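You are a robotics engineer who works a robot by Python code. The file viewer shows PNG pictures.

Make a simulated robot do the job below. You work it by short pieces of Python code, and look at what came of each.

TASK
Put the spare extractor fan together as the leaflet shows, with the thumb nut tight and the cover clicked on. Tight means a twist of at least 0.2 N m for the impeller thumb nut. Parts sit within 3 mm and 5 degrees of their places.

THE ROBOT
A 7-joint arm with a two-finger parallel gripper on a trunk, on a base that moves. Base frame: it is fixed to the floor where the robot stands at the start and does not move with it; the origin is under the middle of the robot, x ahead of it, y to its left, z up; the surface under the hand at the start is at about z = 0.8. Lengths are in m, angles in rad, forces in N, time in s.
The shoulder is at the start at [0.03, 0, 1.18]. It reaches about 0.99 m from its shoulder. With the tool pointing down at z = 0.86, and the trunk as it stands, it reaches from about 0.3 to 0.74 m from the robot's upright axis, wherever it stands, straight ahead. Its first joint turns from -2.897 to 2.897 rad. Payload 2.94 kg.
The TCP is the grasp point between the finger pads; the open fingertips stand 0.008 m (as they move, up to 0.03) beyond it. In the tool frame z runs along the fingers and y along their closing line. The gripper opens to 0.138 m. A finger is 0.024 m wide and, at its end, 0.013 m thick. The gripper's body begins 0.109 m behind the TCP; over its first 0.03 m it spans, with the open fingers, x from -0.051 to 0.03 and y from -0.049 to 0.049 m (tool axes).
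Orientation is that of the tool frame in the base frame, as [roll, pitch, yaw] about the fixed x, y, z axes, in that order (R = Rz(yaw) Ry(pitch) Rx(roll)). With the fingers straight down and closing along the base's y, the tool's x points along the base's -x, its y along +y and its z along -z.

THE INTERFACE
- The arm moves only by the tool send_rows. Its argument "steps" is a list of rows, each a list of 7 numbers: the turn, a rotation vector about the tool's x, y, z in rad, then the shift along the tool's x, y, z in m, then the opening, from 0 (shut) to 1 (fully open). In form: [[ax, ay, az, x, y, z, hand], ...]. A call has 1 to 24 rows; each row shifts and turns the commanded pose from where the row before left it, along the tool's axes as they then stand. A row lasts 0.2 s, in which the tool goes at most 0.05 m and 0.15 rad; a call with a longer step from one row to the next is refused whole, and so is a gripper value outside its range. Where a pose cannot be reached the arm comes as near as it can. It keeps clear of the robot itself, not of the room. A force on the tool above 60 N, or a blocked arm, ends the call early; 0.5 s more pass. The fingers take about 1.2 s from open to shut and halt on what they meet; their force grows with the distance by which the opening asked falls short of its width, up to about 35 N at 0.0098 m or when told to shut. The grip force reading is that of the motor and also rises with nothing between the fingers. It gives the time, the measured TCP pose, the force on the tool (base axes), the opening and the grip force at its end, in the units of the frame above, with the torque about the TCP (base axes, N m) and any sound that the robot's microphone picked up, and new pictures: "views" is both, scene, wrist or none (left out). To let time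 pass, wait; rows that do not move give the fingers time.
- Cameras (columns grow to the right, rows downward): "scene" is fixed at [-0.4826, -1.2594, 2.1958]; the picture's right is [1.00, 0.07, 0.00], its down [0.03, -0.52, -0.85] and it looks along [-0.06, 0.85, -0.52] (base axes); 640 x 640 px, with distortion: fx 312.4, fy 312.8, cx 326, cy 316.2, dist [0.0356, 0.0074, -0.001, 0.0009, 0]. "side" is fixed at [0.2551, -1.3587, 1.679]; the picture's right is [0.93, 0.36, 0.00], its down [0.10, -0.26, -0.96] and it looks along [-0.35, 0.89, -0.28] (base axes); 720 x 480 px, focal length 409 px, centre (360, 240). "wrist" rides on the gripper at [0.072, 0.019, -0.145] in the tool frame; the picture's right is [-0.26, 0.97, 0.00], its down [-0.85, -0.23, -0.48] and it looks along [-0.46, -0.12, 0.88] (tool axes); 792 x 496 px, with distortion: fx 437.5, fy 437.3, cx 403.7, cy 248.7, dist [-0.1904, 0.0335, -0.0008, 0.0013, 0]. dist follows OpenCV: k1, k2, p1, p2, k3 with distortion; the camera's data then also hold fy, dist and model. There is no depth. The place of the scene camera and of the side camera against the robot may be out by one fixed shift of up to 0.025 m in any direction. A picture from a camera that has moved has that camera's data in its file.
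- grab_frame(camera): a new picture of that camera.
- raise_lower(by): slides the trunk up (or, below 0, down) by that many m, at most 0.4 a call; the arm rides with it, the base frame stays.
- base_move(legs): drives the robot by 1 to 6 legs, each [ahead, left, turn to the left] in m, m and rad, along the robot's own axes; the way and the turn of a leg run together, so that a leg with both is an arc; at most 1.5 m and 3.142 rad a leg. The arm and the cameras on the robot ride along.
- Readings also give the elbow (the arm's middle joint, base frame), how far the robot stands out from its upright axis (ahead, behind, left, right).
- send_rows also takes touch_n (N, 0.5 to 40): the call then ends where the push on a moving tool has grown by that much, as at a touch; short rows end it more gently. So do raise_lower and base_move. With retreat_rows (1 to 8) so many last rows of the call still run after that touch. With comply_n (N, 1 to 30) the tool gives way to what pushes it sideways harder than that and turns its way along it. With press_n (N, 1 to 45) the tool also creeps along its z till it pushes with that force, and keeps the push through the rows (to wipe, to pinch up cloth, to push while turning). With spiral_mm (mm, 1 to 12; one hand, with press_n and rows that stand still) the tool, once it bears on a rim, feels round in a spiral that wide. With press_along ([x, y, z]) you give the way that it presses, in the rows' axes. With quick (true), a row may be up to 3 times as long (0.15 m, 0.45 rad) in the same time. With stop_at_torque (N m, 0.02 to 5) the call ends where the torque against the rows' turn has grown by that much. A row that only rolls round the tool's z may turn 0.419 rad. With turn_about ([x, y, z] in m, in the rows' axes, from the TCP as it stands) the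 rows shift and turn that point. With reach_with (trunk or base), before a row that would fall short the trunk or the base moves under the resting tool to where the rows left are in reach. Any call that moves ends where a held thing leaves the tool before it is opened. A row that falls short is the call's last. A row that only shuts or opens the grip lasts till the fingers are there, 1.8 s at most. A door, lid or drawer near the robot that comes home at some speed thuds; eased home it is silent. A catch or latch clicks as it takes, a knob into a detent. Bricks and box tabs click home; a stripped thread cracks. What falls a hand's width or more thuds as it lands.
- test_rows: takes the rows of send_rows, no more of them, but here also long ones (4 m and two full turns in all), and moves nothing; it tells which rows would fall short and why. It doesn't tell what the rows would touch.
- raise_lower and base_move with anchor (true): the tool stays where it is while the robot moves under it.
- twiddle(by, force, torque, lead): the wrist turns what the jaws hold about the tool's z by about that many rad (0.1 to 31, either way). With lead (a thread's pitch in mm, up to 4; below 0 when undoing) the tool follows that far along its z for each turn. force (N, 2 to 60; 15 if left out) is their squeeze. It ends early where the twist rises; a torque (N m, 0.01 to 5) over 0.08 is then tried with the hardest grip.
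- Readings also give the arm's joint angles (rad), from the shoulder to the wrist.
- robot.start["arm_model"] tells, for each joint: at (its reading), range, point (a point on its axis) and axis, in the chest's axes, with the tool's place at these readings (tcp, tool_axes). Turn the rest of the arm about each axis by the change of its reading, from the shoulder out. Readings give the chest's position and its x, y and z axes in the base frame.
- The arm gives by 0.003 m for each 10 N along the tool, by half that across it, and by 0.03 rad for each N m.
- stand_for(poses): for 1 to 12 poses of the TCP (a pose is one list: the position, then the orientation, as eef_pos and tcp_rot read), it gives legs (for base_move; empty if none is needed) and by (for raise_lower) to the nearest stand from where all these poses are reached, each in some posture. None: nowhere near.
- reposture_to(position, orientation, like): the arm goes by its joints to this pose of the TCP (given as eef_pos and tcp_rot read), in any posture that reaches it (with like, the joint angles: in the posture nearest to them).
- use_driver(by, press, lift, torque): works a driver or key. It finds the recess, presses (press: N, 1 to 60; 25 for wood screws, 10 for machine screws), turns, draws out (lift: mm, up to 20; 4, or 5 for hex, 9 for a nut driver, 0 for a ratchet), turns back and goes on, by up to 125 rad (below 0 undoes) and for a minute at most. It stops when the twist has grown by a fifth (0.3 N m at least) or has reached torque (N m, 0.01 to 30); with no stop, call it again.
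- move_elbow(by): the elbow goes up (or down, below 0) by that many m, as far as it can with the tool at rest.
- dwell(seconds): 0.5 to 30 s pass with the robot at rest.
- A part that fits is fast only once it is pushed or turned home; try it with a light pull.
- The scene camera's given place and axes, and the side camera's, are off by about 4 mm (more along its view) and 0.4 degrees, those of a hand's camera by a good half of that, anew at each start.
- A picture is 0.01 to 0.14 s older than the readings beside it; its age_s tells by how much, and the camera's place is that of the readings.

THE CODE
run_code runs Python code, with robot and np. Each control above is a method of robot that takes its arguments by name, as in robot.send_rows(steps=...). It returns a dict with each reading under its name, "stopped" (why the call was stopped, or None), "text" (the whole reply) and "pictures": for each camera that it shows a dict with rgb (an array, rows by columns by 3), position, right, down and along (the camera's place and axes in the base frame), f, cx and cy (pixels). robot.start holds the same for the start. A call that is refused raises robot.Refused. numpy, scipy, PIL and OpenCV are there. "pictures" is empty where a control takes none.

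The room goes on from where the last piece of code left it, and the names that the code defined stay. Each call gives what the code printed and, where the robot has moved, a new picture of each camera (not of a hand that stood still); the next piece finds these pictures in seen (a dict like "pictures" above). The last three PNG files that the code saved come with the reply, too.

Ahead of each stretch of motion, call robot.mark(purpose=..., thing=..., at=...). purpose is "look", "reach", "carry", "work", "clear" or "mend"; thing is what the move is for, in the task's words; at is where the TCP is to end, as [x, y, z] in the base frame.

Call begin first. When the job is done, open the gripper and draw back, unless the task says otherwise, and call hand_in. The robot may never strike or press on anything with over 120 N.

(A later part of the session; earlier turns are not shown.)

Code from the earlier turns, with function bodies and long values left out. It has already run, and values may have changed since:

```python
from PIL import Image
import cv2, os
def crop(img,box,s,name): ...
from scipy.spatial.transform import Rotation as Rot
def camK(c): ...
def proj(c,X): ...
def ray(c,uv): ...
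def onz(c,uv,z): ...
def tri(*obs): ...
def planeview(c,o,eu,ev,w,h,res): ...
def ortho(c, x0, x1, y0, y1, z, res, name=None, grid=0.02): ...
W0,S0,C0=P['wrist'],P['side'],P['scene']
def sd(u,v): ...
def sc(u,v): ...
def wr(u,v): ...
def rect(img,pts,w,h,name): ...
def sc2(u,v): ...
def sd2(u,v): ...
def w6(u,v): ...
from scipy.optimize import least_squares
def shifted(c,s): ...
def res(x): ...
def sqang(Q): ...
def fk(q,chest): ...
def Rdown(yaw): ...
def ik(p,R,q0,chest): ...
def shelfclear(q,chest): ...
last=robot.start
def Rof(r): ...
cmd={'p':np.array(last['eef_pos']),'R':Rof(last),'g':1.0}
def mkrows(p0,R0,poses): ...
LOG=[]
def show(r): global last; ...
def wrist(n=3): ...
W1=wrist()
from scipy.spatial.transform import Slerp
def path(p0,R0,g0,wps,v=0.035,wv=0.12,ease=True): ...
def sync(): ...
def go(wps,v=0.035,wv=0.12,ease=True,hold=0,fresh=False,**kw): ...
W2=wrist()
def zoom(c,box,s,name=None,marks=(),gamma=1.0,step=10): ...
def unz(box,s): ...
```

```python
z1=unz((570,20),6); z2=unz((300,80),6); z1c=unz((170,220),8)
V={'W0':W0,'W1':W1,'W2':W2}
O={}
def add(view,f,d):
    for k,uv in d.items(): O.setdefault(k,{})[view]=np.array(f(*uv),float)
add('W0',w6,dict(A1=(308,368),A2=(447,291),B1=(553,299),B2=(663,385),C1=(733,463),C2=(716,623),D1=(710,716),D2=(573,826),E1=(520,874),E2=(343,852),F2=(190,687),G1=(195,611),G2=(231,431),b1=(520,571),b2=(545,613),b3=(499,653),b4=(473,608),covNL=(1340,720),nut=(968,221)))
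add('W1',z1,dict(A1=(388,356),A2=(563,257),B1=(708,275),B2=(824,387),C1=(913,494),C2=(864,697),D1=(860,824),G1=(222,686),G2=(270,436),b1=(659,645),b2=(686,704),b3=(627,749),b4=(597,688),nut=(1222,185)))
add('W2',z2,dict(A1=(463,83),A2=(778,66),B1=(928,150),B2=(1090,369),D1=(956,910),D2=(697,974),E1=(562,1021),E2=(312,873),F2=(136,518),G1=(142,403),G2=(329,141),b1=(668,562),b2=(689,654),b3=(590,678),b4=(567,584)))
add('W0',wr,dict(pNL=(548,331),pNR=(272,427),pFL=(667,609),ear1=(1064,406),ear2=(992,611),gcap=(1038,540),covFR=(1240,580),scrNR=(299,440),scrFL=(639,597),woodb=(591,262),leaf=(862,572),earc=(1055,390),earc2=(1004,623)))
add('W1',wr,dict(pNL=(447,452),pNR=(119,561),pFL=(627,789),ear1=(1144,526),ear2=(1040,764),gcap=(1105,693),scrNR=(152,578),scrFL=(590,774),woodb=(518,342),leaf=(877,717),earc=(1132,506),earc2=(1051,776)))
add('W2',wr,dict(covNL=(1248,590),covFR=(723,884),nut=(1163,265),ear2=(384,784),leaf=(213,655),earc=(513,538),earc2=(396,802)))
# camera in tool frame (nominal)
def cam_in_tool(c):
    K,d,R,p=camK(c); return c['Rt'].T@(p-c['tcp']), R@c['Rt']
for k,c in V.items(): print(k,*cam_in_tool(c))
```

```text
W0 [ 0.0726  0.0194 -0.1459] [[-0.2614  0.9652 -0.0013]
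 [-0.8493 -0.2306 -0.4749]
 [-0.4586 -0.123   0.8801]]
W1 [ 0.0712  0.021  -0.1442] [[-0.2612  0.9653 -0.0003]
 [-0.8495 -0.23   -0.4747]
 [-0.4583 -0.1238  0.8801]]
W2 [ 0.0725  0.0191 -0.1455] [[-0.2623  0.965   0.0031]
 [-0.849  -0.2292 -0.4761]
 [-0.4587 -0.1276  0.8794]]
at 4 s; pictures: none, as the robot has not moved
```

```python
def corr(c,m,e=np.zeros(6)):
    K,d,R,p=camK(c); d2=dict(c)
    dR=Rot.from_rotvec(m[3:]+e[3:]).as_matrix()
    R2=dR@R
    d2['position']=p+R.T@(m[:3]+e[:3]); d2['right'],d2['down'],d2['along']=R2
    return d2
def BA(sp=0.0004,sr=0.001,spx=0.35,extra=None,verbose=True):
    vs=list(V); ns=[n for n in O if len(O[n])>=2]
    X0=np.array([tri(*[(V[v],uv) for v,uv in O[n].items()])[0] for n in ns])
    idx={v:[i for i,n in enumerate(ns) if v in O[n]] for v in vs}
    uvs={v:np.array([O[ns[i]][v] for i in idx[v]]) for v in vs}
    def f(x):
        m=x[:6]; E=x[6:6+6*len(vs)].reshape(-1,6); X=x[6+6*len(vs):].reshape(-1,3)
        r=[m[:3]/0.002,m[3:]/0.004,(E[:,:3]/sp).ravel(),(E[:,3:]/sr).ravel()]
        for v,e in zip(vs,E):
            if idx[v]: r.append(((proj(corr(V[v],m,e),X[idx[v]])-uvs[v])/spx).ravel())
        if extra: r.append(extra(m,dict(zip(vs,E)),dict(zip(ns,X))))
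        return np.concatenate(r)
    s=least_squares(f,np.r_[np.zeros(6+6*len(vs)),X0.ravel()],loss='soft_l1',x_scale=0.001)
    m=s.x[:6]; E=dict(zip(vs,s.x[6:6+6*len(vs)].reshape(-1,6))); X=dict(zip(ns,s.x[6+6*len(vs):].reshape(-1,3)))
    cov=np.linalg.inv(s.jac.T@s.jac)
    if verbose:
        print('cost',round(s.cost,1),'mount',m*1000,'+-',np.sqrt(np.diag(cov))[:6]*1000)
        for v in vs: print(v,E[v]*1000)
    return m,E,X
m,E,X=BA()
for k,x in X.items(): print(k,x)
for v in V: print(v,V[v]['position'],V[v]['tcp'])
```

```text
cost 24.9 mount [-0.1452  1.0745  0.532   7.0275 -5.95   -2.0759] +- [1.5228 2.0749 2.043  4.0913 3.6043 3.8993]
W0 [ 0.1429 -0.0024  0.1768  0.3428 -0.3387  0.2816]
W1 [-0.2791  0.0438 -0.2601  0.0334  0.3877 -0.0075]
W2 [ 0.0908 -0.0033  0.0784 -0.1418 -0.2562 -0.4092]
A1 [0.3817 0.3513 0.8147]
A2 [0.3763 0.3775 0.8069]
B1 [0.3794 0.3907 0.8152]
B2 [0.3968 0.4111 0.8071]
C1 [0.4091 0.4178 0.8149]
C2 [0.4364 0.4175 0.806 ]
D1 [0.4484 0.4106 0.8156]
D2 [0.4636 0.3888 0.8086]
E1 [0.4668 0.3758 0.8169]
E2 [0.4594 0.3495 0.8092]
F2 [0.4271 0.3282 0.8083]
G1 [0.4138 0.3284 0.8158]
G2 [0.39   0.3405 0.8067]
b1 [0.4159 0.3755 0.8273]
b2 [0.4236 0.379  0.8272]
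b3 [0.4272 0.371  0.8277]
b4 [0.4193 0.3675 0.8276]
covNL [0.4706 0.5288 0.8183]
nut [0.3781 0.4594 0.8187]
pNL [0.3952 0.0797 0.8572]
pNR [ 0.3981 -0.0705  0.8575]
pFL [0.5447 0.0812 0.8582]
ear1 [0.5109 0.2969 0.8105]
ear2 [0.6285 0.2417 0.8093]
gcap [0.5729 0.2702 0.8302]
covFR [0.6365 0.3816 0.8239]
scrNR [ 0.4084 -0.0599  0.8574]
scrFL [0.5351 0.0694 0.8567]
woodb [0.3826 0.0908 0.7983]
leaf [0.5784 0.1758 0.8089]
earc [0.5022 0.2938 0.8078]
earc2 [0.6381 0.246  0.8096]
W0 [0.3133 0.2139 1.2104] [0.386  0.1943 1.0646]
W1 [0.3144 0.2152 1.0908] [0.3857 0.194  0.9467]
W2 [0.3448 0.3562 1.04  ] [0.4176 0.3717 0.8942]
at 4 s; pictures: none, as the robot has not moved
```

```python
CT_p=np.mean([cam_in_tool(c)[0] for c in V.values()],0); CT_R=Rot.from_matrix([cam_in_tool(c)[1] for c in V.values()]).mean().as_matrix()
print(CT_p)
def toolcam(m):
    c=dict(W0); c['position']=CT_p; c['right'],c['down'],c['along']=CT_R
    return corr(c,m)
def ony(c,uv,y):
    p,v=ray(c,uv); return p+v*(y-p[1])/v[1]
for mm in (np.zeros(6),m):
    tc=toolcam(mm)
    print('open L near',ony(tc,z1c(480,184),-0.069),'far',ony(tc,z1c(670,572),-0.069),'up near',ony(tc,z1c(205,550),-0.069),'up far',ony(tc,z1c(450,968),-0.069))
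    print('open R near',ony(tc,z1(50,818),0.069))
    print('55 L near',ony(tc,z2(195,703),-0.0277),'far',ony(tc,z2(303,992),-0.0277),'R near',ony(tc,z2(972,503),0.0277))
zoom(W1,(560,140,660,265),8,'a.png',gamma=0.5);
zoom(W2,(450,145,550,325),6,'b.png',gamma=0.5);
zoom(W2,(270,185,370,365),6,'c.png',gamma=0.5);
```

```text
[ 0.0721  0.0198 -0.1452]
open L near [ 0.0141 -0.069   0.0066] far [-0.0099 -0.069   0.0062] up near [ 0.0146 -0.069  -0.0277] up far [-0.0089 -0.069  -0.0276]
open R near [0.0148 0.069  0.0035]
55 L near [ 0.014  -0.0277  0.0284] far [-0.0104 -0.0277  0.0289] R near [0.0203 0.0277 0.0095]
open L near [ 0.0115 -0.069   0.0069] far [-0.0126 -0.069   0.0063] up near [ 0.0123 -0.069  -0.0277] up far [-0.0112 -0.069  -0.0278]
open R near [0.0127 0.069  0.0021]
55 L near [ 0.0109 -0.0277  0.0293] far [-0.0137 -0.0277  0.0296] R near [0.0194 0.0277 0.0046]
at 4 s; pictures: a.png, b.png, c.png
```

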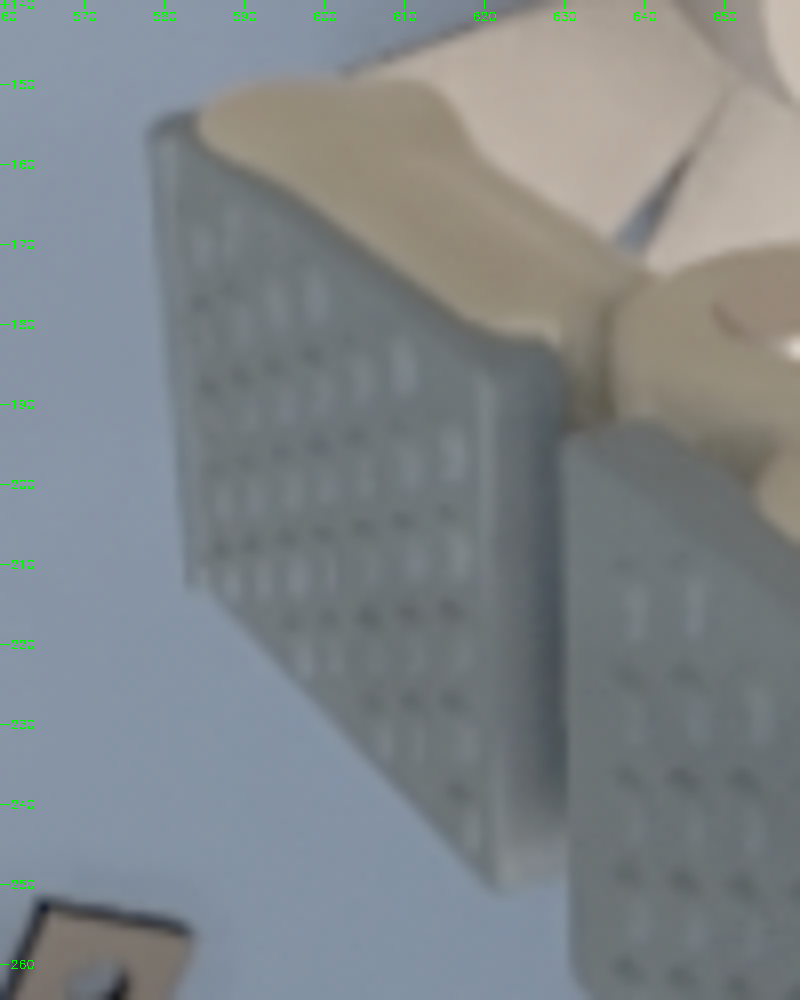

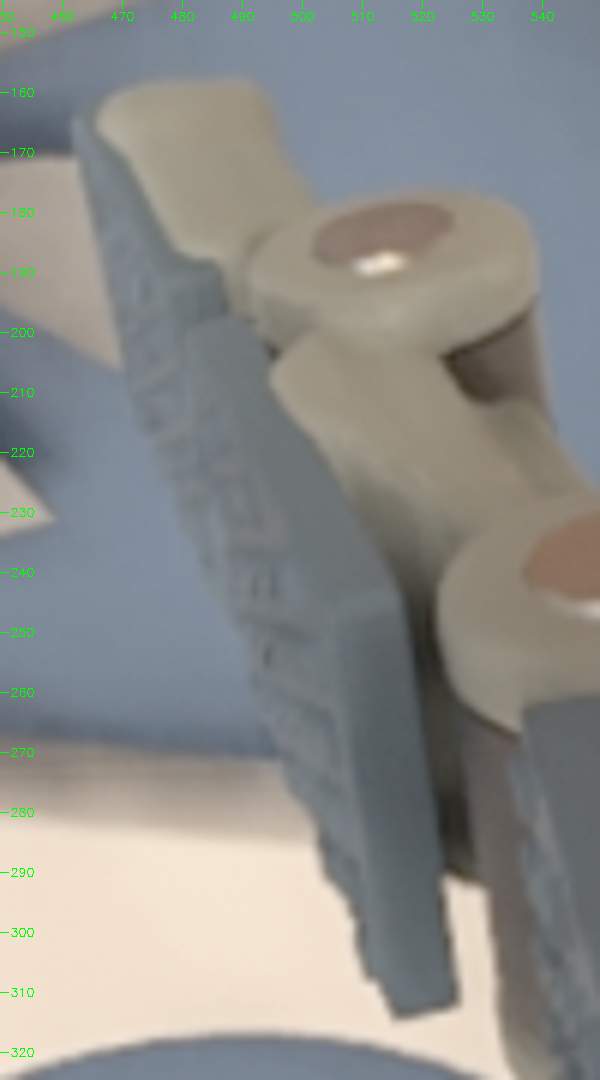

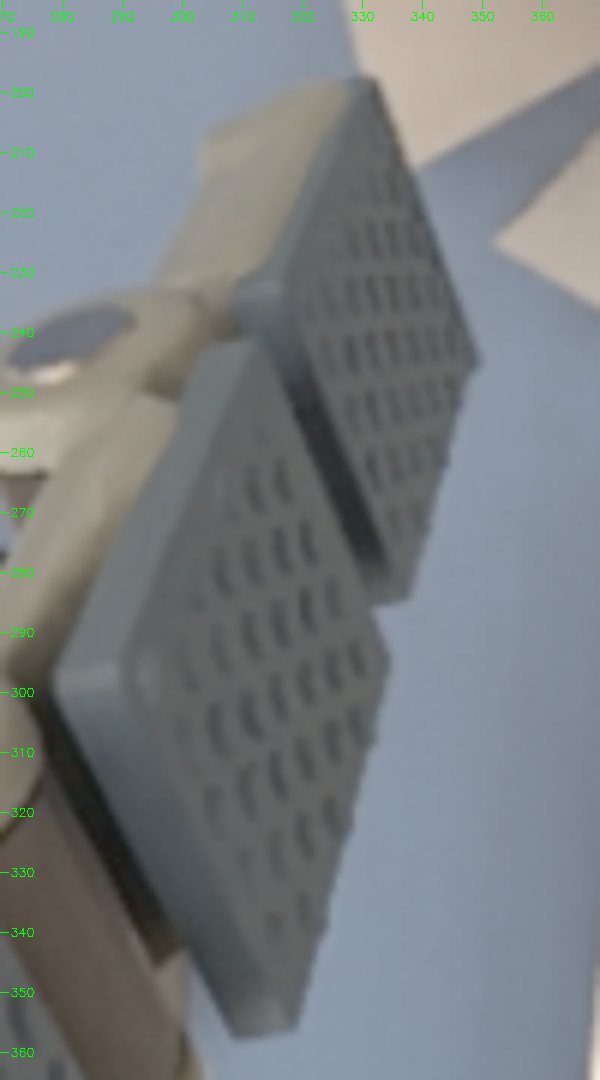

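```python
za=unz((560,140),8); zb=unz((450,145),6); zc=unz((270,185),6)
# pad corner observations: (w, side, xsign, tip/upper, uv)
PADS=[(0.138,-1,1,0,z1c(480,184)),(0.138,-1,-1,0,z1c(670,572)),(0.138,-1,1,1,z1c(205,550)),(0.138,-1,-1,1,z1c(450,968)),
(0.138,1,1,0,za(145,125)),(0.138,1,-1,0,za(186,588)),(0.138,1,1,1,za(485,365)),(0.138,1,-1,1,za(497,895)),
(0.0554,-1,1,0,zc(375,74)),(0.0554,-1,-1,0,zc(484,362)),(0.0554,-1,1,1,zc(282,288)),(0.0554,-1,-1,1,zc(410,602)),
(0.0554,1,1,0,zb(71,118)),(0.0554,1,1,1,zb(172,275))]
def padres(m,ret=False):
    tc=toolcam(m)
    def g(a):
        hw,d,t138,t55,L=a
        Xp=np.array([[xs*hw,sd_*(w/2+d),(t138 if w>0.1 else t55)-up*L] for w,sd_,xs,up,uv in PADS])
        return np.r_[((proj(tc,Xp)-np.array([p[4] for p in PADS]))/0.6).ravel(),(hw-0.012)/0.0005,d/0.0007,(t138-0.008)/0.001]
    a=np.array([0.012,0,0.008,0.029,0.034])
    for it in range(2):
        r0=g(a); J=np.array([(g(a+1e-5*np.eye(5)[i])-r0)/1e-5 for i in range(5)]).T
        a=a-np.linalg.lstsq(J,r0,rcond=None)[0]
    return (a,g(a)) if ret else g(a)
_pc={}
def padextra(m,E,X):
    k=m.tobytes()
    if k not in _pc: _pc.clear(); _pc[k]=padres(m)
    return _pc[k]
m,E,X=BA(extra=padextra)
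print(padres(m,True))
for k,x in X.items(): print(k,x)
bore=np.array([X['b%d'%i] for i in (1,2,3,4)]); print('bore',bore.mean(0),sqang(bore[:,:2]))
c2=corr(W2,m,E['W2'])
Q=onz(c2,np.array([O['b%d'%i]['W2'] for i in (1,2,3,4)]),bore[:,2].mean()); print(sqang(Q[:,:2]))
hubpts=onz(c2,np.array([z2(*p) for p in [(630,437),(815,610),(635,795),(448,620),(500,487),(765,487),(765,745),(500,742)]]),bore[:,2].mean())
def circfit(Pn):
    A=np.c_[2*Pn[:,:2],np.ones(len(Pn))]; s=np.linalg.lstsq(A,(Pn[:,:2]**2).sum(1),rcond=None)[0]; return s[:2],np.sqrt(s[2]+s[0]**2+s[1]**2)
print('hub',circfit(hubpts))
```

```text
cost 60.1 mount [-0.8419  1.5979  2.5234  0.3481 -4.6323 -2.2969] +- [0.4893 0.688  1.5209 2.9362 2.6822 1.5869]
W0 [ 0.2312  0.2975  0.4153  1.5564 -0.3363  0.089 ]
W1 [-0.3255  0.0882 -0.3544  0.3528  0.4759  0.0123]
W2 [ 0.1997 -0.3849  0.0042 -0.6806 -0.5721 -0.771 ]
(array([0.0118, 0.0008, 0.0077, 0.0287, 0.0335]), array([-1.7675,  0.3936, -1.5299, -1.4609,  1.0106,  0.6706,  1.3188,  1.2187,  2.3866, -2.5803,  2.6467, -3.6934, -2.3526,  0.8819, -0.9256,
        1.5919, -1.9598,  0.1902, -3.0174, -0.6611,  1.4218, -1.0815,  2.0919,  1.3055,  2.3798, -2.4568, -4.9336,  3.011 , -0.3682,  1.1816,
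       -0.2534]))
A1 [0.3813 0.3504 0.8127]
A2 [0.3758 0.3766 0.8051]
B1 [0.379  0.3898 0.8133]
B2 [0.3963 0.4102 0.8052]
C1 [0.4087 0.4168 0.813 ]
C2 [0.4359 0.4165 0.8039]
D1 [0.4479 0.4097 0.8133]
D2 [0.4631 0.3878 0.8062]
E1 [0.4664 0.3749 0.8143]
E2 [0.4589 0.3485 0.8068]
F2 [0.4266 0.3273 0.8061]
G1 [0.4134 0.3275 0.8136]
G2 [0.3895 0.3396 0.8047]
b1 [0.4155 0.3747 0.8251]
b2 [0.4232 0.3781 0.8249]
b3 [0.4269 0.3701 0.8255]
b4 [0.419  0.3666 0.8253]
covNL [0.4707 0.5284 0.8148]
nut [0.3777 0.4583 0.8171]
pNL [0.3945 0.079  0.8558]
pNR [ 0.3974 -0.0711  0.8557]
pFL [0.5441 0.0801 0.8554]
ear1 [0.5104 0.2958 0.8078]
ear2 [0.628  0.2405 0.8058]
gcap [0.5725 0.2691 0.8271]
covFR [0.6365 0.3806 0.82  ]
scrNR [ 0.4077 -0.0605  0.8555]
scrFL [0.5345 0.0684 0.8539]
woodb [0.3816 0.0901 0.797 ]
leaf [0.5778 0.1746 0.8059]
earc [0.5017 0.2927 0.8051]
earc2 [0.6376 0.2449 0.806 ]
bore [0.4212 0.3724 0.8252] (np.float64(24.020423633580066), array([0.0085, 0.0088, 0.0086, 0.0088]))
(np.float64(24.262712162648292), array([0.0085, 0.0088, 0.0088, 0.0088]))
hub (array([0.4212, 0.3727]), np.float64(0.0161078730930031))
at 4 s; pictures: none, as the robot has not moved
```

```python
def est(c=None):
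    """best guess of the true TCP pose: mean of the reading and of the pose implied by the camera's data"""
    if c is None: c=wrist(1)
    K,d,R,p=camK(c); Rc=R.T@CT_R; pc=p-Rc@CT_p
    Rm=Rot.from_matrix([Rc,c['Rt']]).mean().as_matrix()
    return (pc+c['tcp'])/2,Rm
def rpy(R): return np.round(Rot.from_matrix(R@np.diag([-1.,1,-1])).as_euler('xyz',degrees=True),2)
def resync(c=None):
    cmd['p'],cmd['R']=est(c); print('est',cmd['p'],rpy(cmd['R']))
resync(W2)
yawI=np.radians(24.2)
r=go([([0.4212,0.3726,0.872],Rdown(yawI),0.38),([0.4212,0.3726,0.8472],Rdown(yawI),0.35)],v=0.018,views='none')
W3=wrist(); print(est(W3)[0],rpy(est(W3)[1]))
zoom(W3,(250,120,560,380),4,'a.png',gamma=0.7);
```

```text
est [0.4177 0.3711 0.8944] [ 0.18  0.16 26.37]
t 5.7 p [0.4204, 0.3745, 0.8494] rpy [ 0.38 -0.4  24.27] F [-0.2, 2.4, 6.7] M [0.11, 0.08, -0.03] w 0.0496 gf 1.6 stop None
   q [-0.51, 0.695, 0.354, 1.609, -0.284, 0.883, 0.545] chest [-0.0015, -0.0003, 1.059] shelf 0.168
   extra {"joints allow a turn about the tool's z of": [3.316, -4.014]}
   err mm [-0.8  1.9  2.2]
[0.4209 0.3743 0.8491] [ 0.37 -0.41 24.3 ]
at 6 s; pictures: scene, wrist, side, a.png
```

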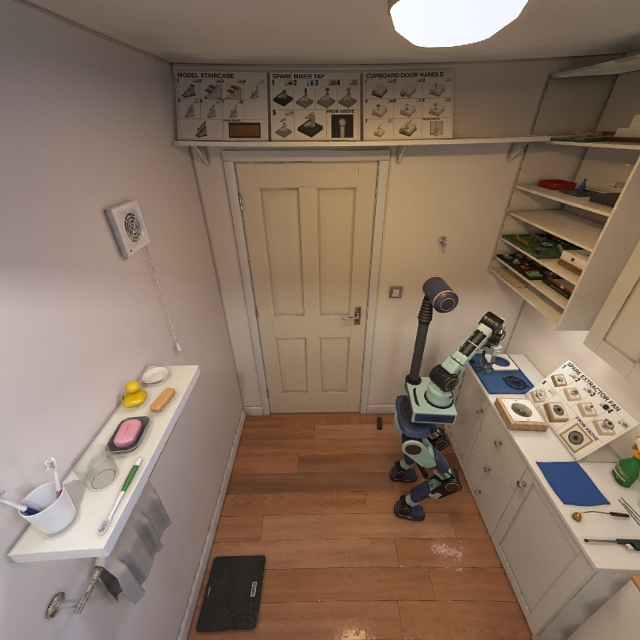

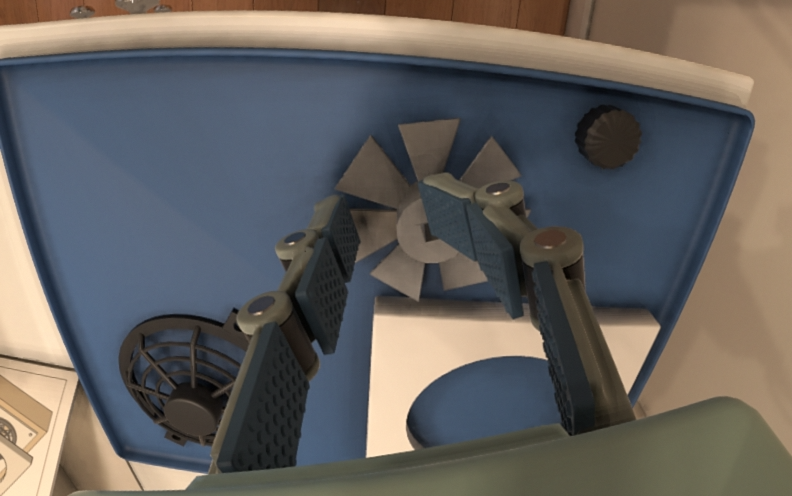

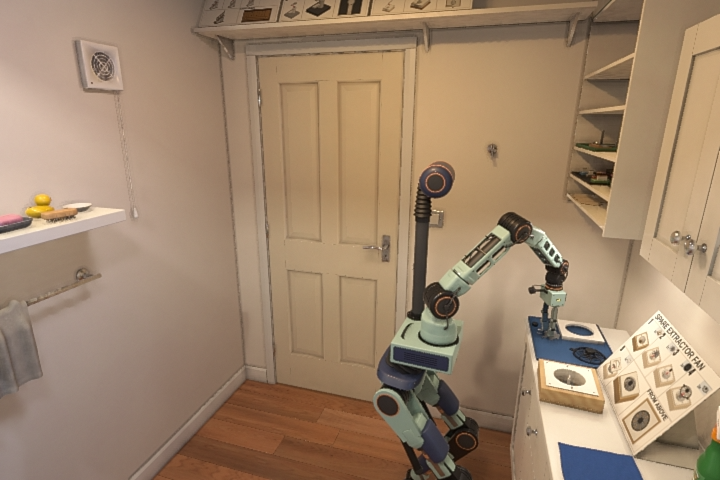

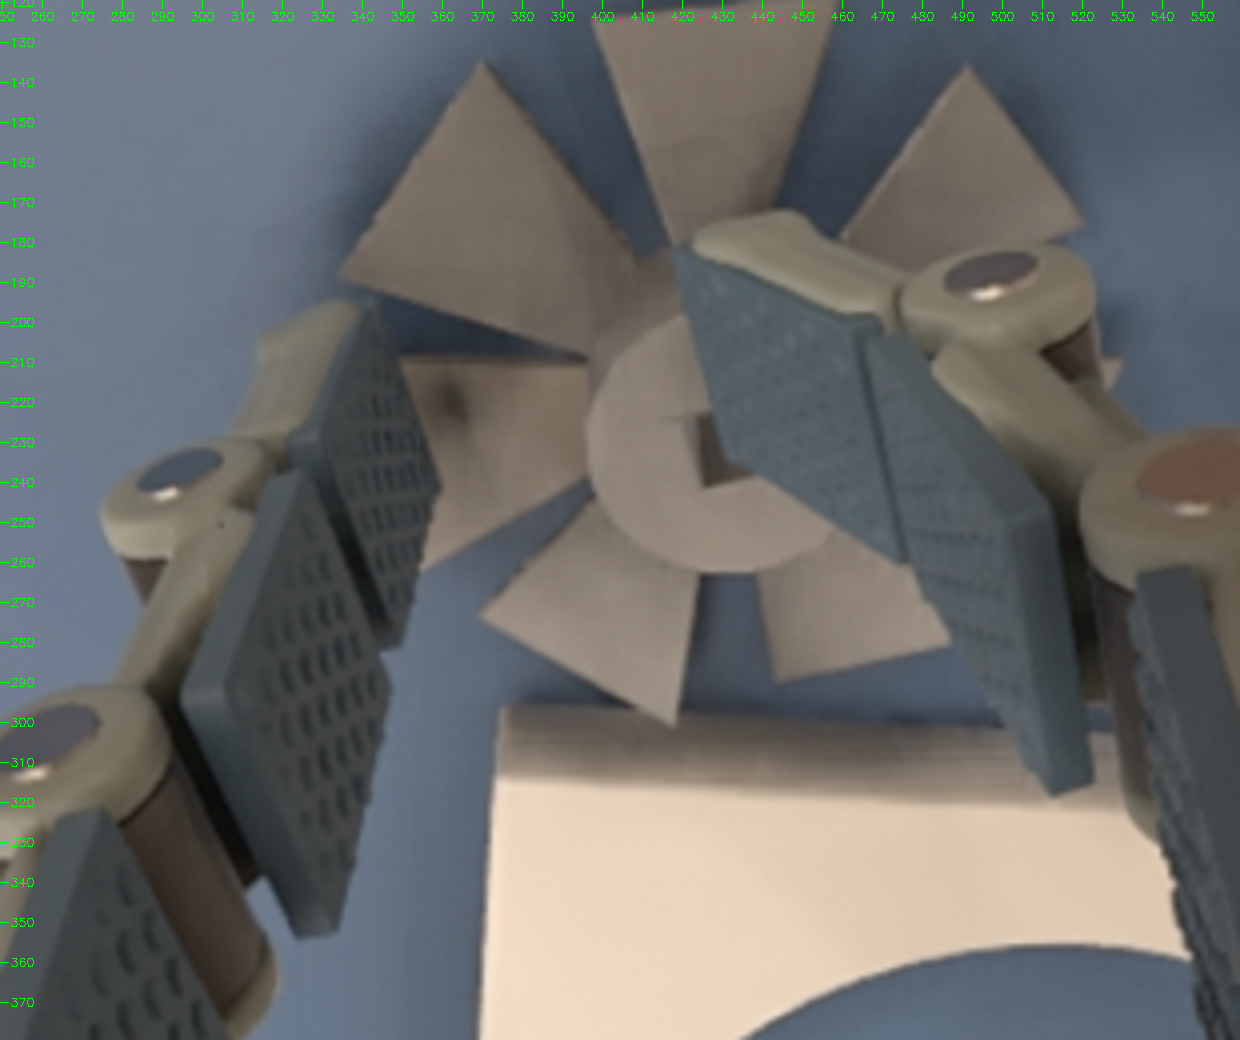

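```python
z3=unz((250,120),4)
c3=corr(W3,m)
for k in ('nut','covNL','gcap','ear2','leaf'): print(k,proj(c3,X[k]))
ob={'G1':z3(338,277),'G2':z3(484,58),'B1':z3(968,62),'B2':z3(1086,226),'E1':z3(676,728),'E2':z3(478,617),'D2':z3(777,683),'A1':np.array(wr(797,250)),'A2':np.array(wr(919,238)),'b4':z3(680,418),'b3':z3(702,490)}
for k,uv in ob.items(): print(k,uv,proj(c3,X[k]))
cen=bore.mean(0)
def f(a): 
    R=Rot.from_rotvec(a[3:]).as_matrix()
    return np.concatenate([proj(c3,cen+a[:3]+R@(X[k]-cen))-uv for k,uv in ob.items()])
s=least_squares(f,np.zeros(6),x_scale=0.01); print(s.x[:3],np.degrees(s.x[3:]),np.abs(s.fun).max())
zoom(W3,(0,0,792,496),2,'a.png',marks=[proj(c3,x) for x in X.values()],step=50);
zoom(seen['side'],(520,270,610,360),10,'b.png');
zoom(seen['scene'],(460,325,540,405),10,'c.png');
```

```text
nut [614.5807 138.6399]
covNL [660.1417 323.5177]
gcap [191.1807 417.1244]
ear2 [174.6927 436.5145]
leaf [ 76.6895 371.0781]
G1 [334.125 188.875] [297.8047 166.9466]
G2 [370.625 134.125] [333.9289 111.2353]
B1 [491.625 135.125] [457.47   108.9002]
B2 [521.125 176.125] [491.7951 151.9862]
E1 [418.625 301.625] [389.336  285.0952]
E2 [369.125 273.875] [338.5582 256.9351]
D2 [443.875 290.375] [416.143  273.9346]
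A1 [398.25 124.75] [360.0429  98.8222]
A2 [459.25 118.75] [425.6631  92.3951]
b4 [419.625 224.125] [385.6778 201.9809]
b3 [425.125 242.125] [391.2853 220.396 ]
[ 0.0087  0.0161 -0.0016] [ 0.6763  0.0294 -0.3887] 0.8385475198564905
at 6 s; pictures: a.png, b.png, c.png
```

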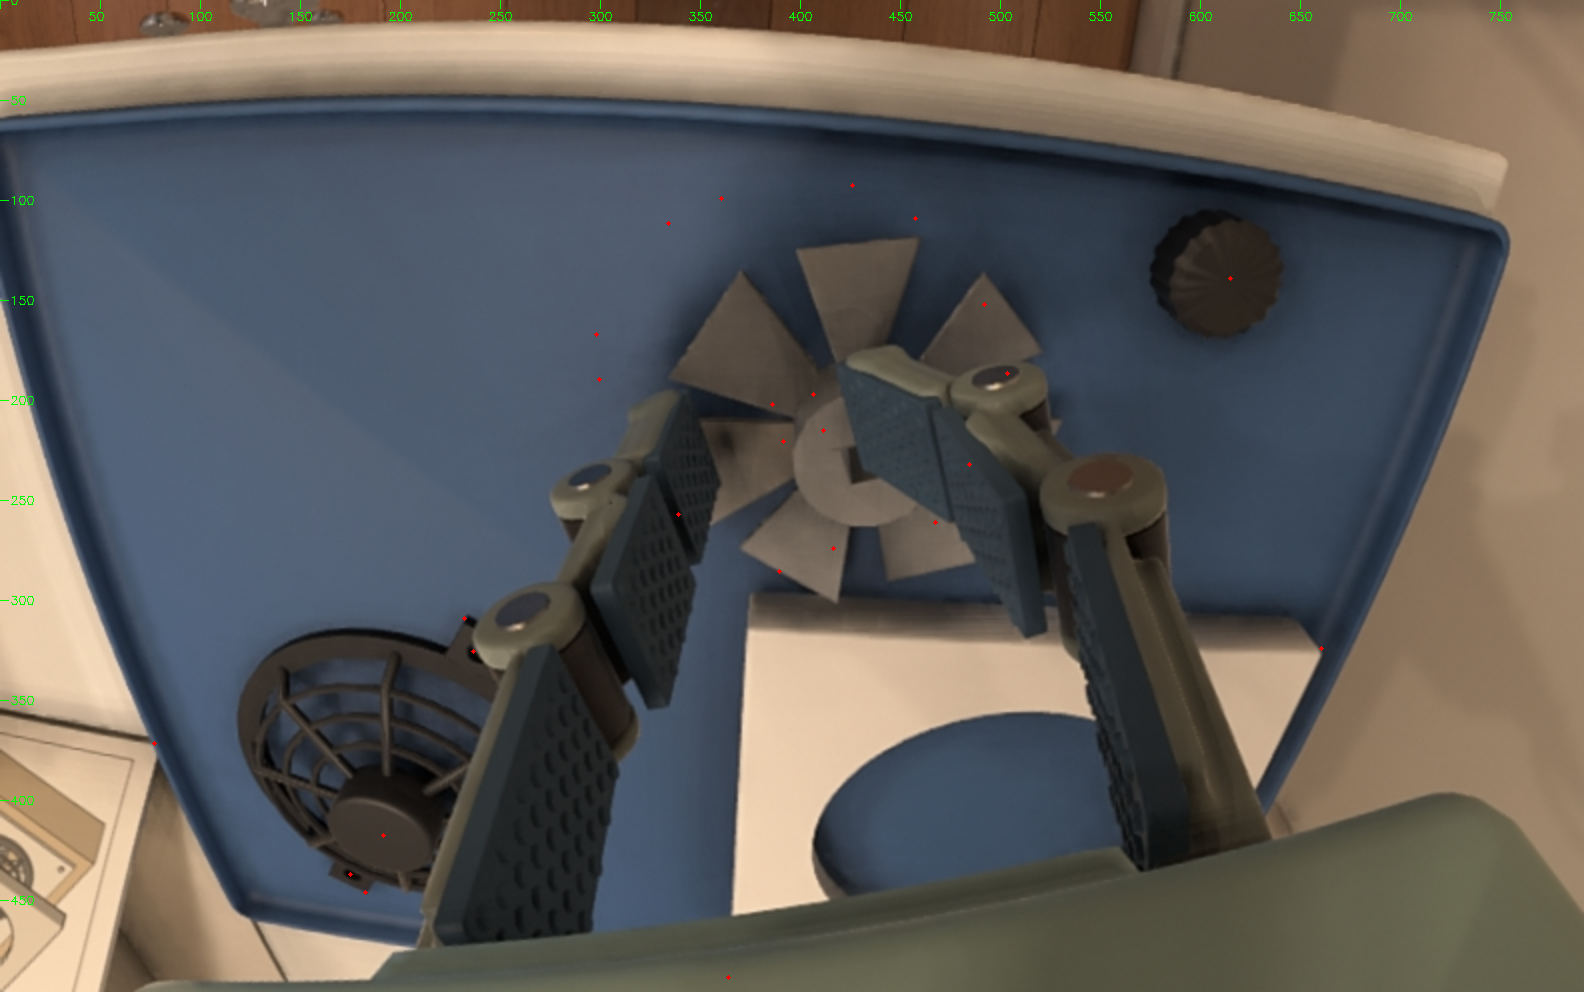

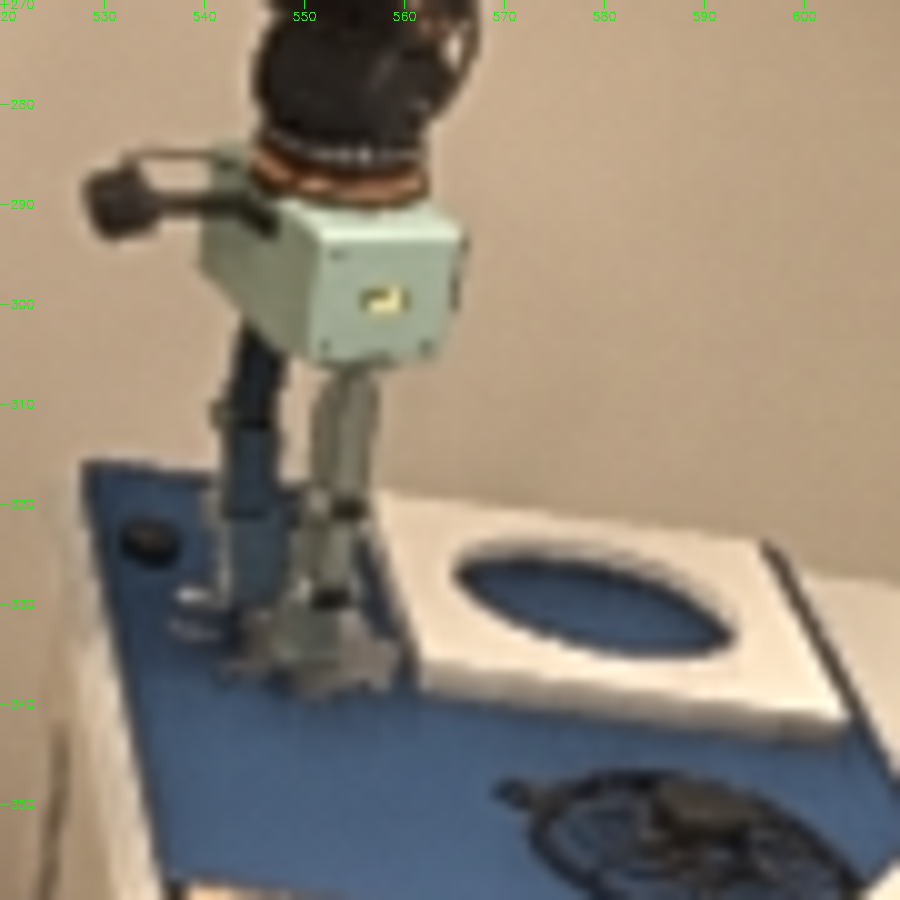

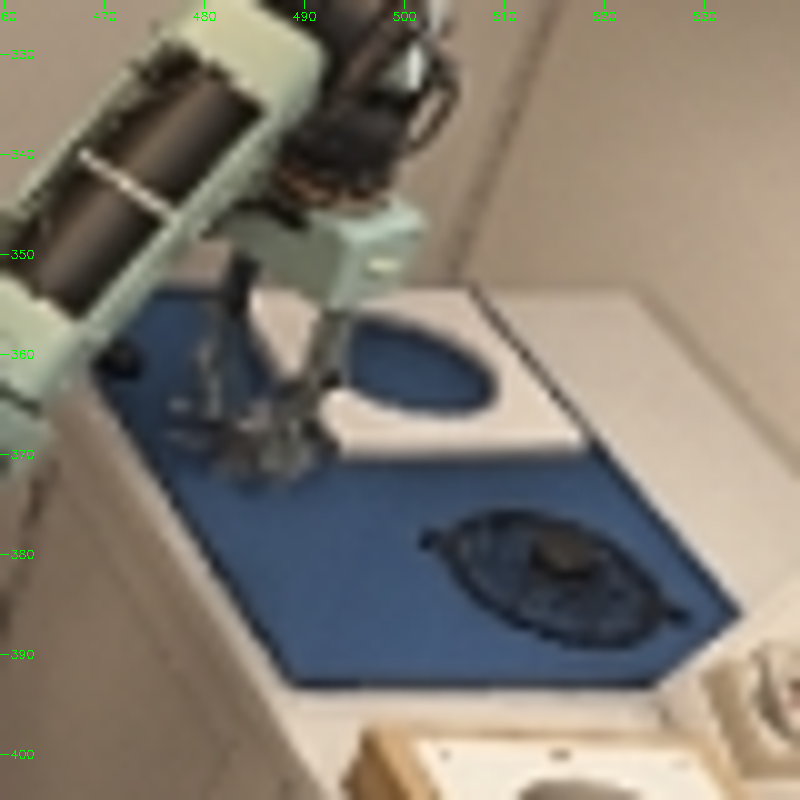

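```python
newc=cen+s.x[:3]; print(newc)
robot.mark(purpose='mend',thing='impeller',at=[float(newc[0]),float(newc[1]),0.8472])
p0=cmd['p'].copy()
r=go([([p0[0],p0[1],0.862],Rdown(yawI),0.38),([newc[0],newc[1],0.868],Rdown(yawI),0.40)],v=0.012,views='none')
W4=wrist(); print(est(W4)[0],rpy(est(W4)[1]))
c4=corr(W4,m)
imp_keys=['A1','A2','B1','B2','C1','C2','D1','D2','E1','E2','F2','G1','G2','b1','b2','b3','b4']
Rr=Rot.from_rotvec(s.x[3:]).as_matrix()
zoom(W4,(280,80,540,320),5,'a.png',gamma=0.7,marks=[proj(c4,cen+s.x[:3]+Rr@(X[k]-cen)) for k in imp_keys]);
```

```text
[0.4298 0.3885 0.8237]
t 6.8 p [0.4297, 0.3871, 0.8671] rpy [-0.03 -0.11 24.27] F [-0.2, -0.1, -0.5] M [0.02, 0.0, -0.01] w 0.0549 gf 0.1 stop None
   q [-0.531, 0.707, 0.354, 1.522, -0.281, 0.962, 0.543] chest [-0.001, -0.0001, 1.0592] shelf 0.157
   extra {"joints allow a turn about the tool's z of": [3.316, -4.014]}
   err mm [-0.1 -1.4 -0.9]
[0.4292 0.3874 0.8678] [-0.04 -0.15 24.28]
at 7 s; pictures: scene, wrist, side, a.png
```

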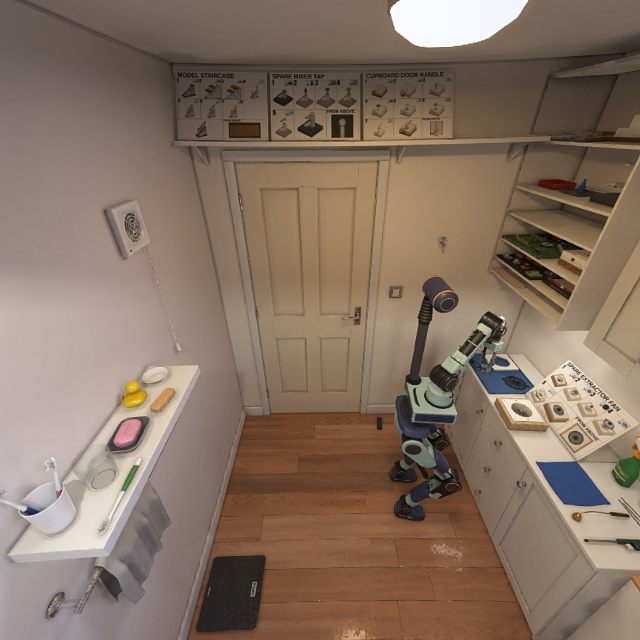

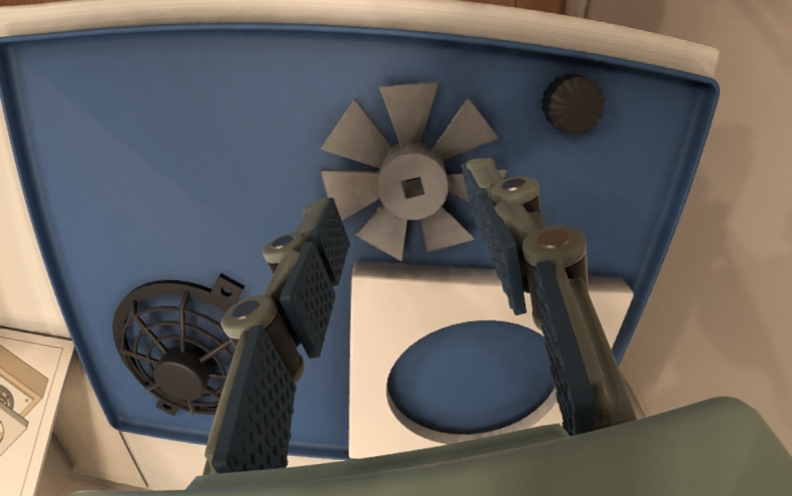

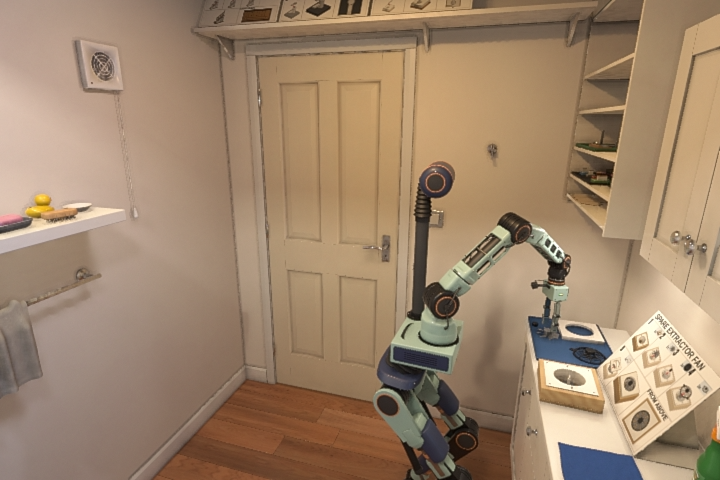

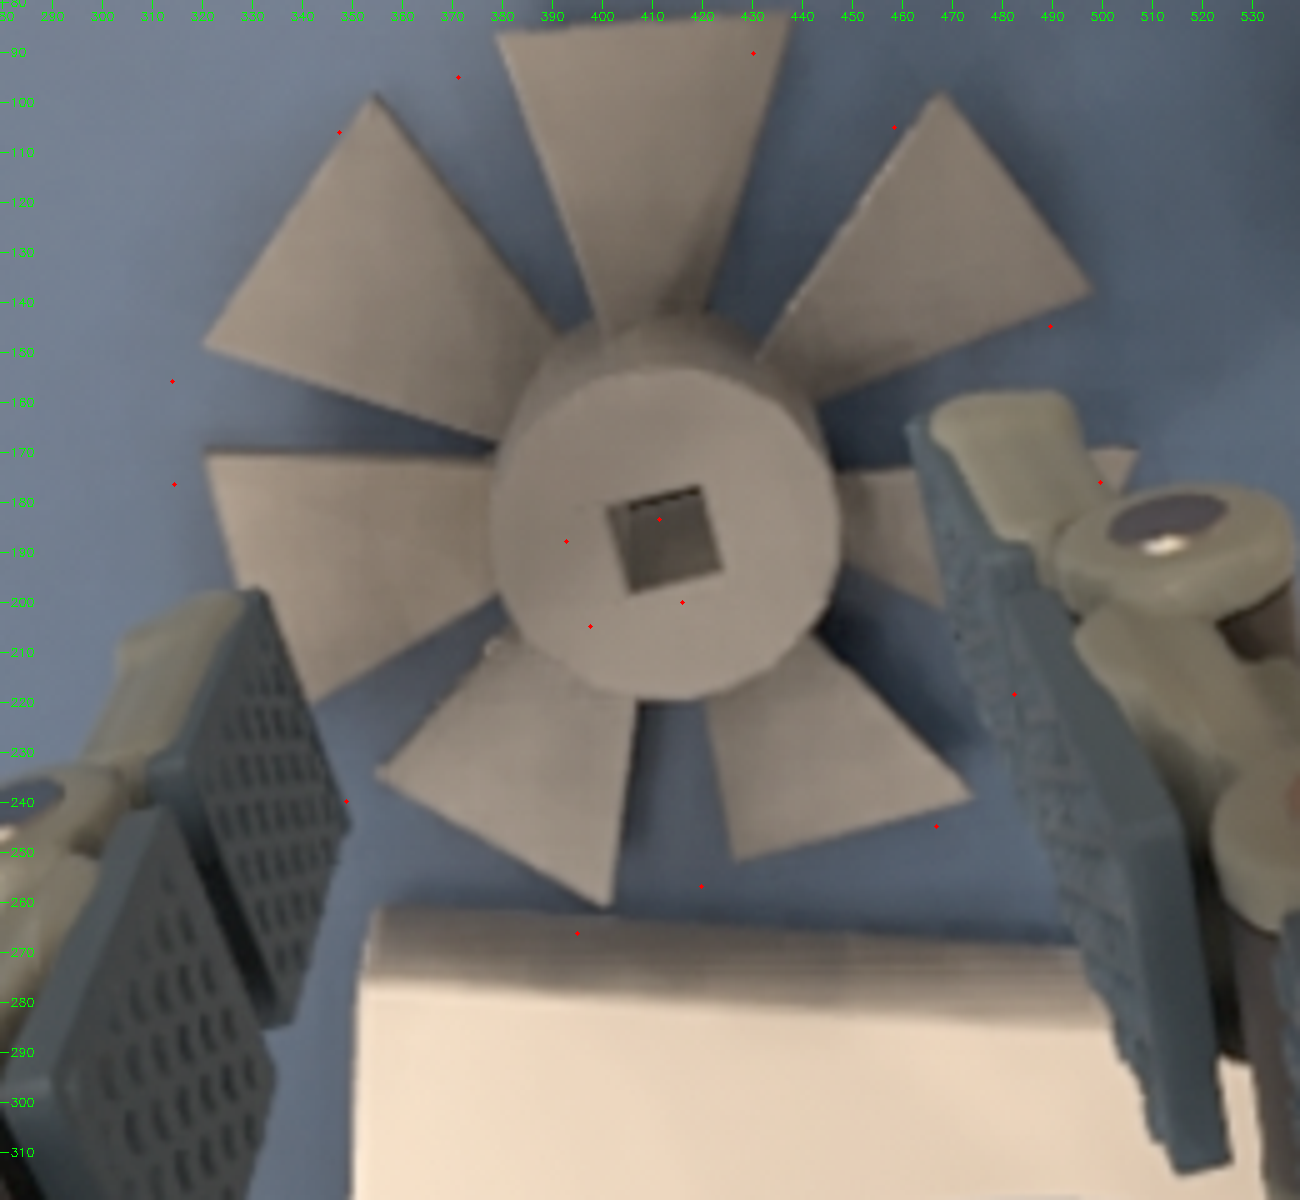

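```python
z4=unz((280,80),5)
ob={'A1':z4(496,35),'A2':z4(789,10),'B1':z4(941,88),'B2':z4(1094,292),'C1':z4(1139,449),'D1':z4(974,796),'D2':z4(734,862),'E1':z4(611,909),'E2':z4(374,773),'F2':z4(203,451),'G1':z4(202,344),'G2':z4(374,92),'b1':z4(701,484),'b2':z4(724,570),'b3':z4(630,596),'b4':z4(605,506)}
def pnp(c,model,ob,cen,a0=np.zeros(6)):
    def f(a):
        R=Rot.from_rotvec(a[3:]).as_matrix()
        return np.concatenate([proj(c,cen+a[:3]+R@(model[k]-cen))-uv for k,uv in ob.items()])
    s=least_squares(f,a0,x_scale=0.01); print('centre',cen+s.x[:3],'rot deg',np.degrees(s.x[3:]),'res',np.abs(s.fun).max().round(2)); return s.x
IMP={k:X[k].copy() for k in imp_keys}; IMPc=cen.copy()
a4=pnp(c4,IMP,ob,cen)
print(onz(c4,np.mean([ob['b%d'%i] for i in (1,2,3,4)],0),0.825), sqang(onz(c4,np.array([ob['b%d'%i] for i in (1,2,3,4)]),0.825)[:,:2]))
```

```text
centre [0.4254 0.3915 0.8253] rot deg [ 0.184   0.1728 -0.4873] res 0.97
[0.4255 0.3916 0.825 ] (np.float64(24.094194229606106), array([0.0086, 0.009 , 0.009 , 0.0089]))
at 7 s; pictures: none, as the robot has not moved
```

```python
robot.mark(purpose='reach',thing='impeller',at=[0.4254,0.3915,0.847])
yawI=np.radians(24.0)
r=go([([0.4254,0.3915,0.860],Rdown(yawI),0.39),([0.4254,0.3915,0.8468],Rdown(yawI),0.36)],v=0.008,views='none',touch_n=4)
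W5=wrist(); print(est(W5)[0],rpy(est(W5)[1]))
c5=corr(W5,m)
def impproj(c,a): 
    Rr=Rot.from_rotvec(a[3:]).as_matrix(); return [proj(c,cen+a[:3]+Rr@(IMP[k]-cen)) for k in imp_keys]
zoom(W5,(280,80,540,320),5,'a.png',gamma=0.7,marks=impproj(c5,a4));
```

```text
t 8.7 p [0.4232, 0.3904, 0.8455] rpy [ 0.03 -0.17 23.7 ] F [-0.5, 0.6, 0.3] M [0.0, 0.04, 0.03] w 0.0495 gf 0.1 stop None
   q [-0.548, 0.735, 0.342, 1.541, -0.29, 0.915, 0.569] chest [-0.0011, -0.0002, 1.0592] shelf 0.168
   extra {"joints allow a turn about the tool's z of": [3.316, -4.014]}
   err mm [-2.2 -1.1 -1.3]
[0.4229 0.3903 0.8454] [ 0.04 -0.14 23.73]
at 9 s; pictures: scene, wrist, side, a.png
```

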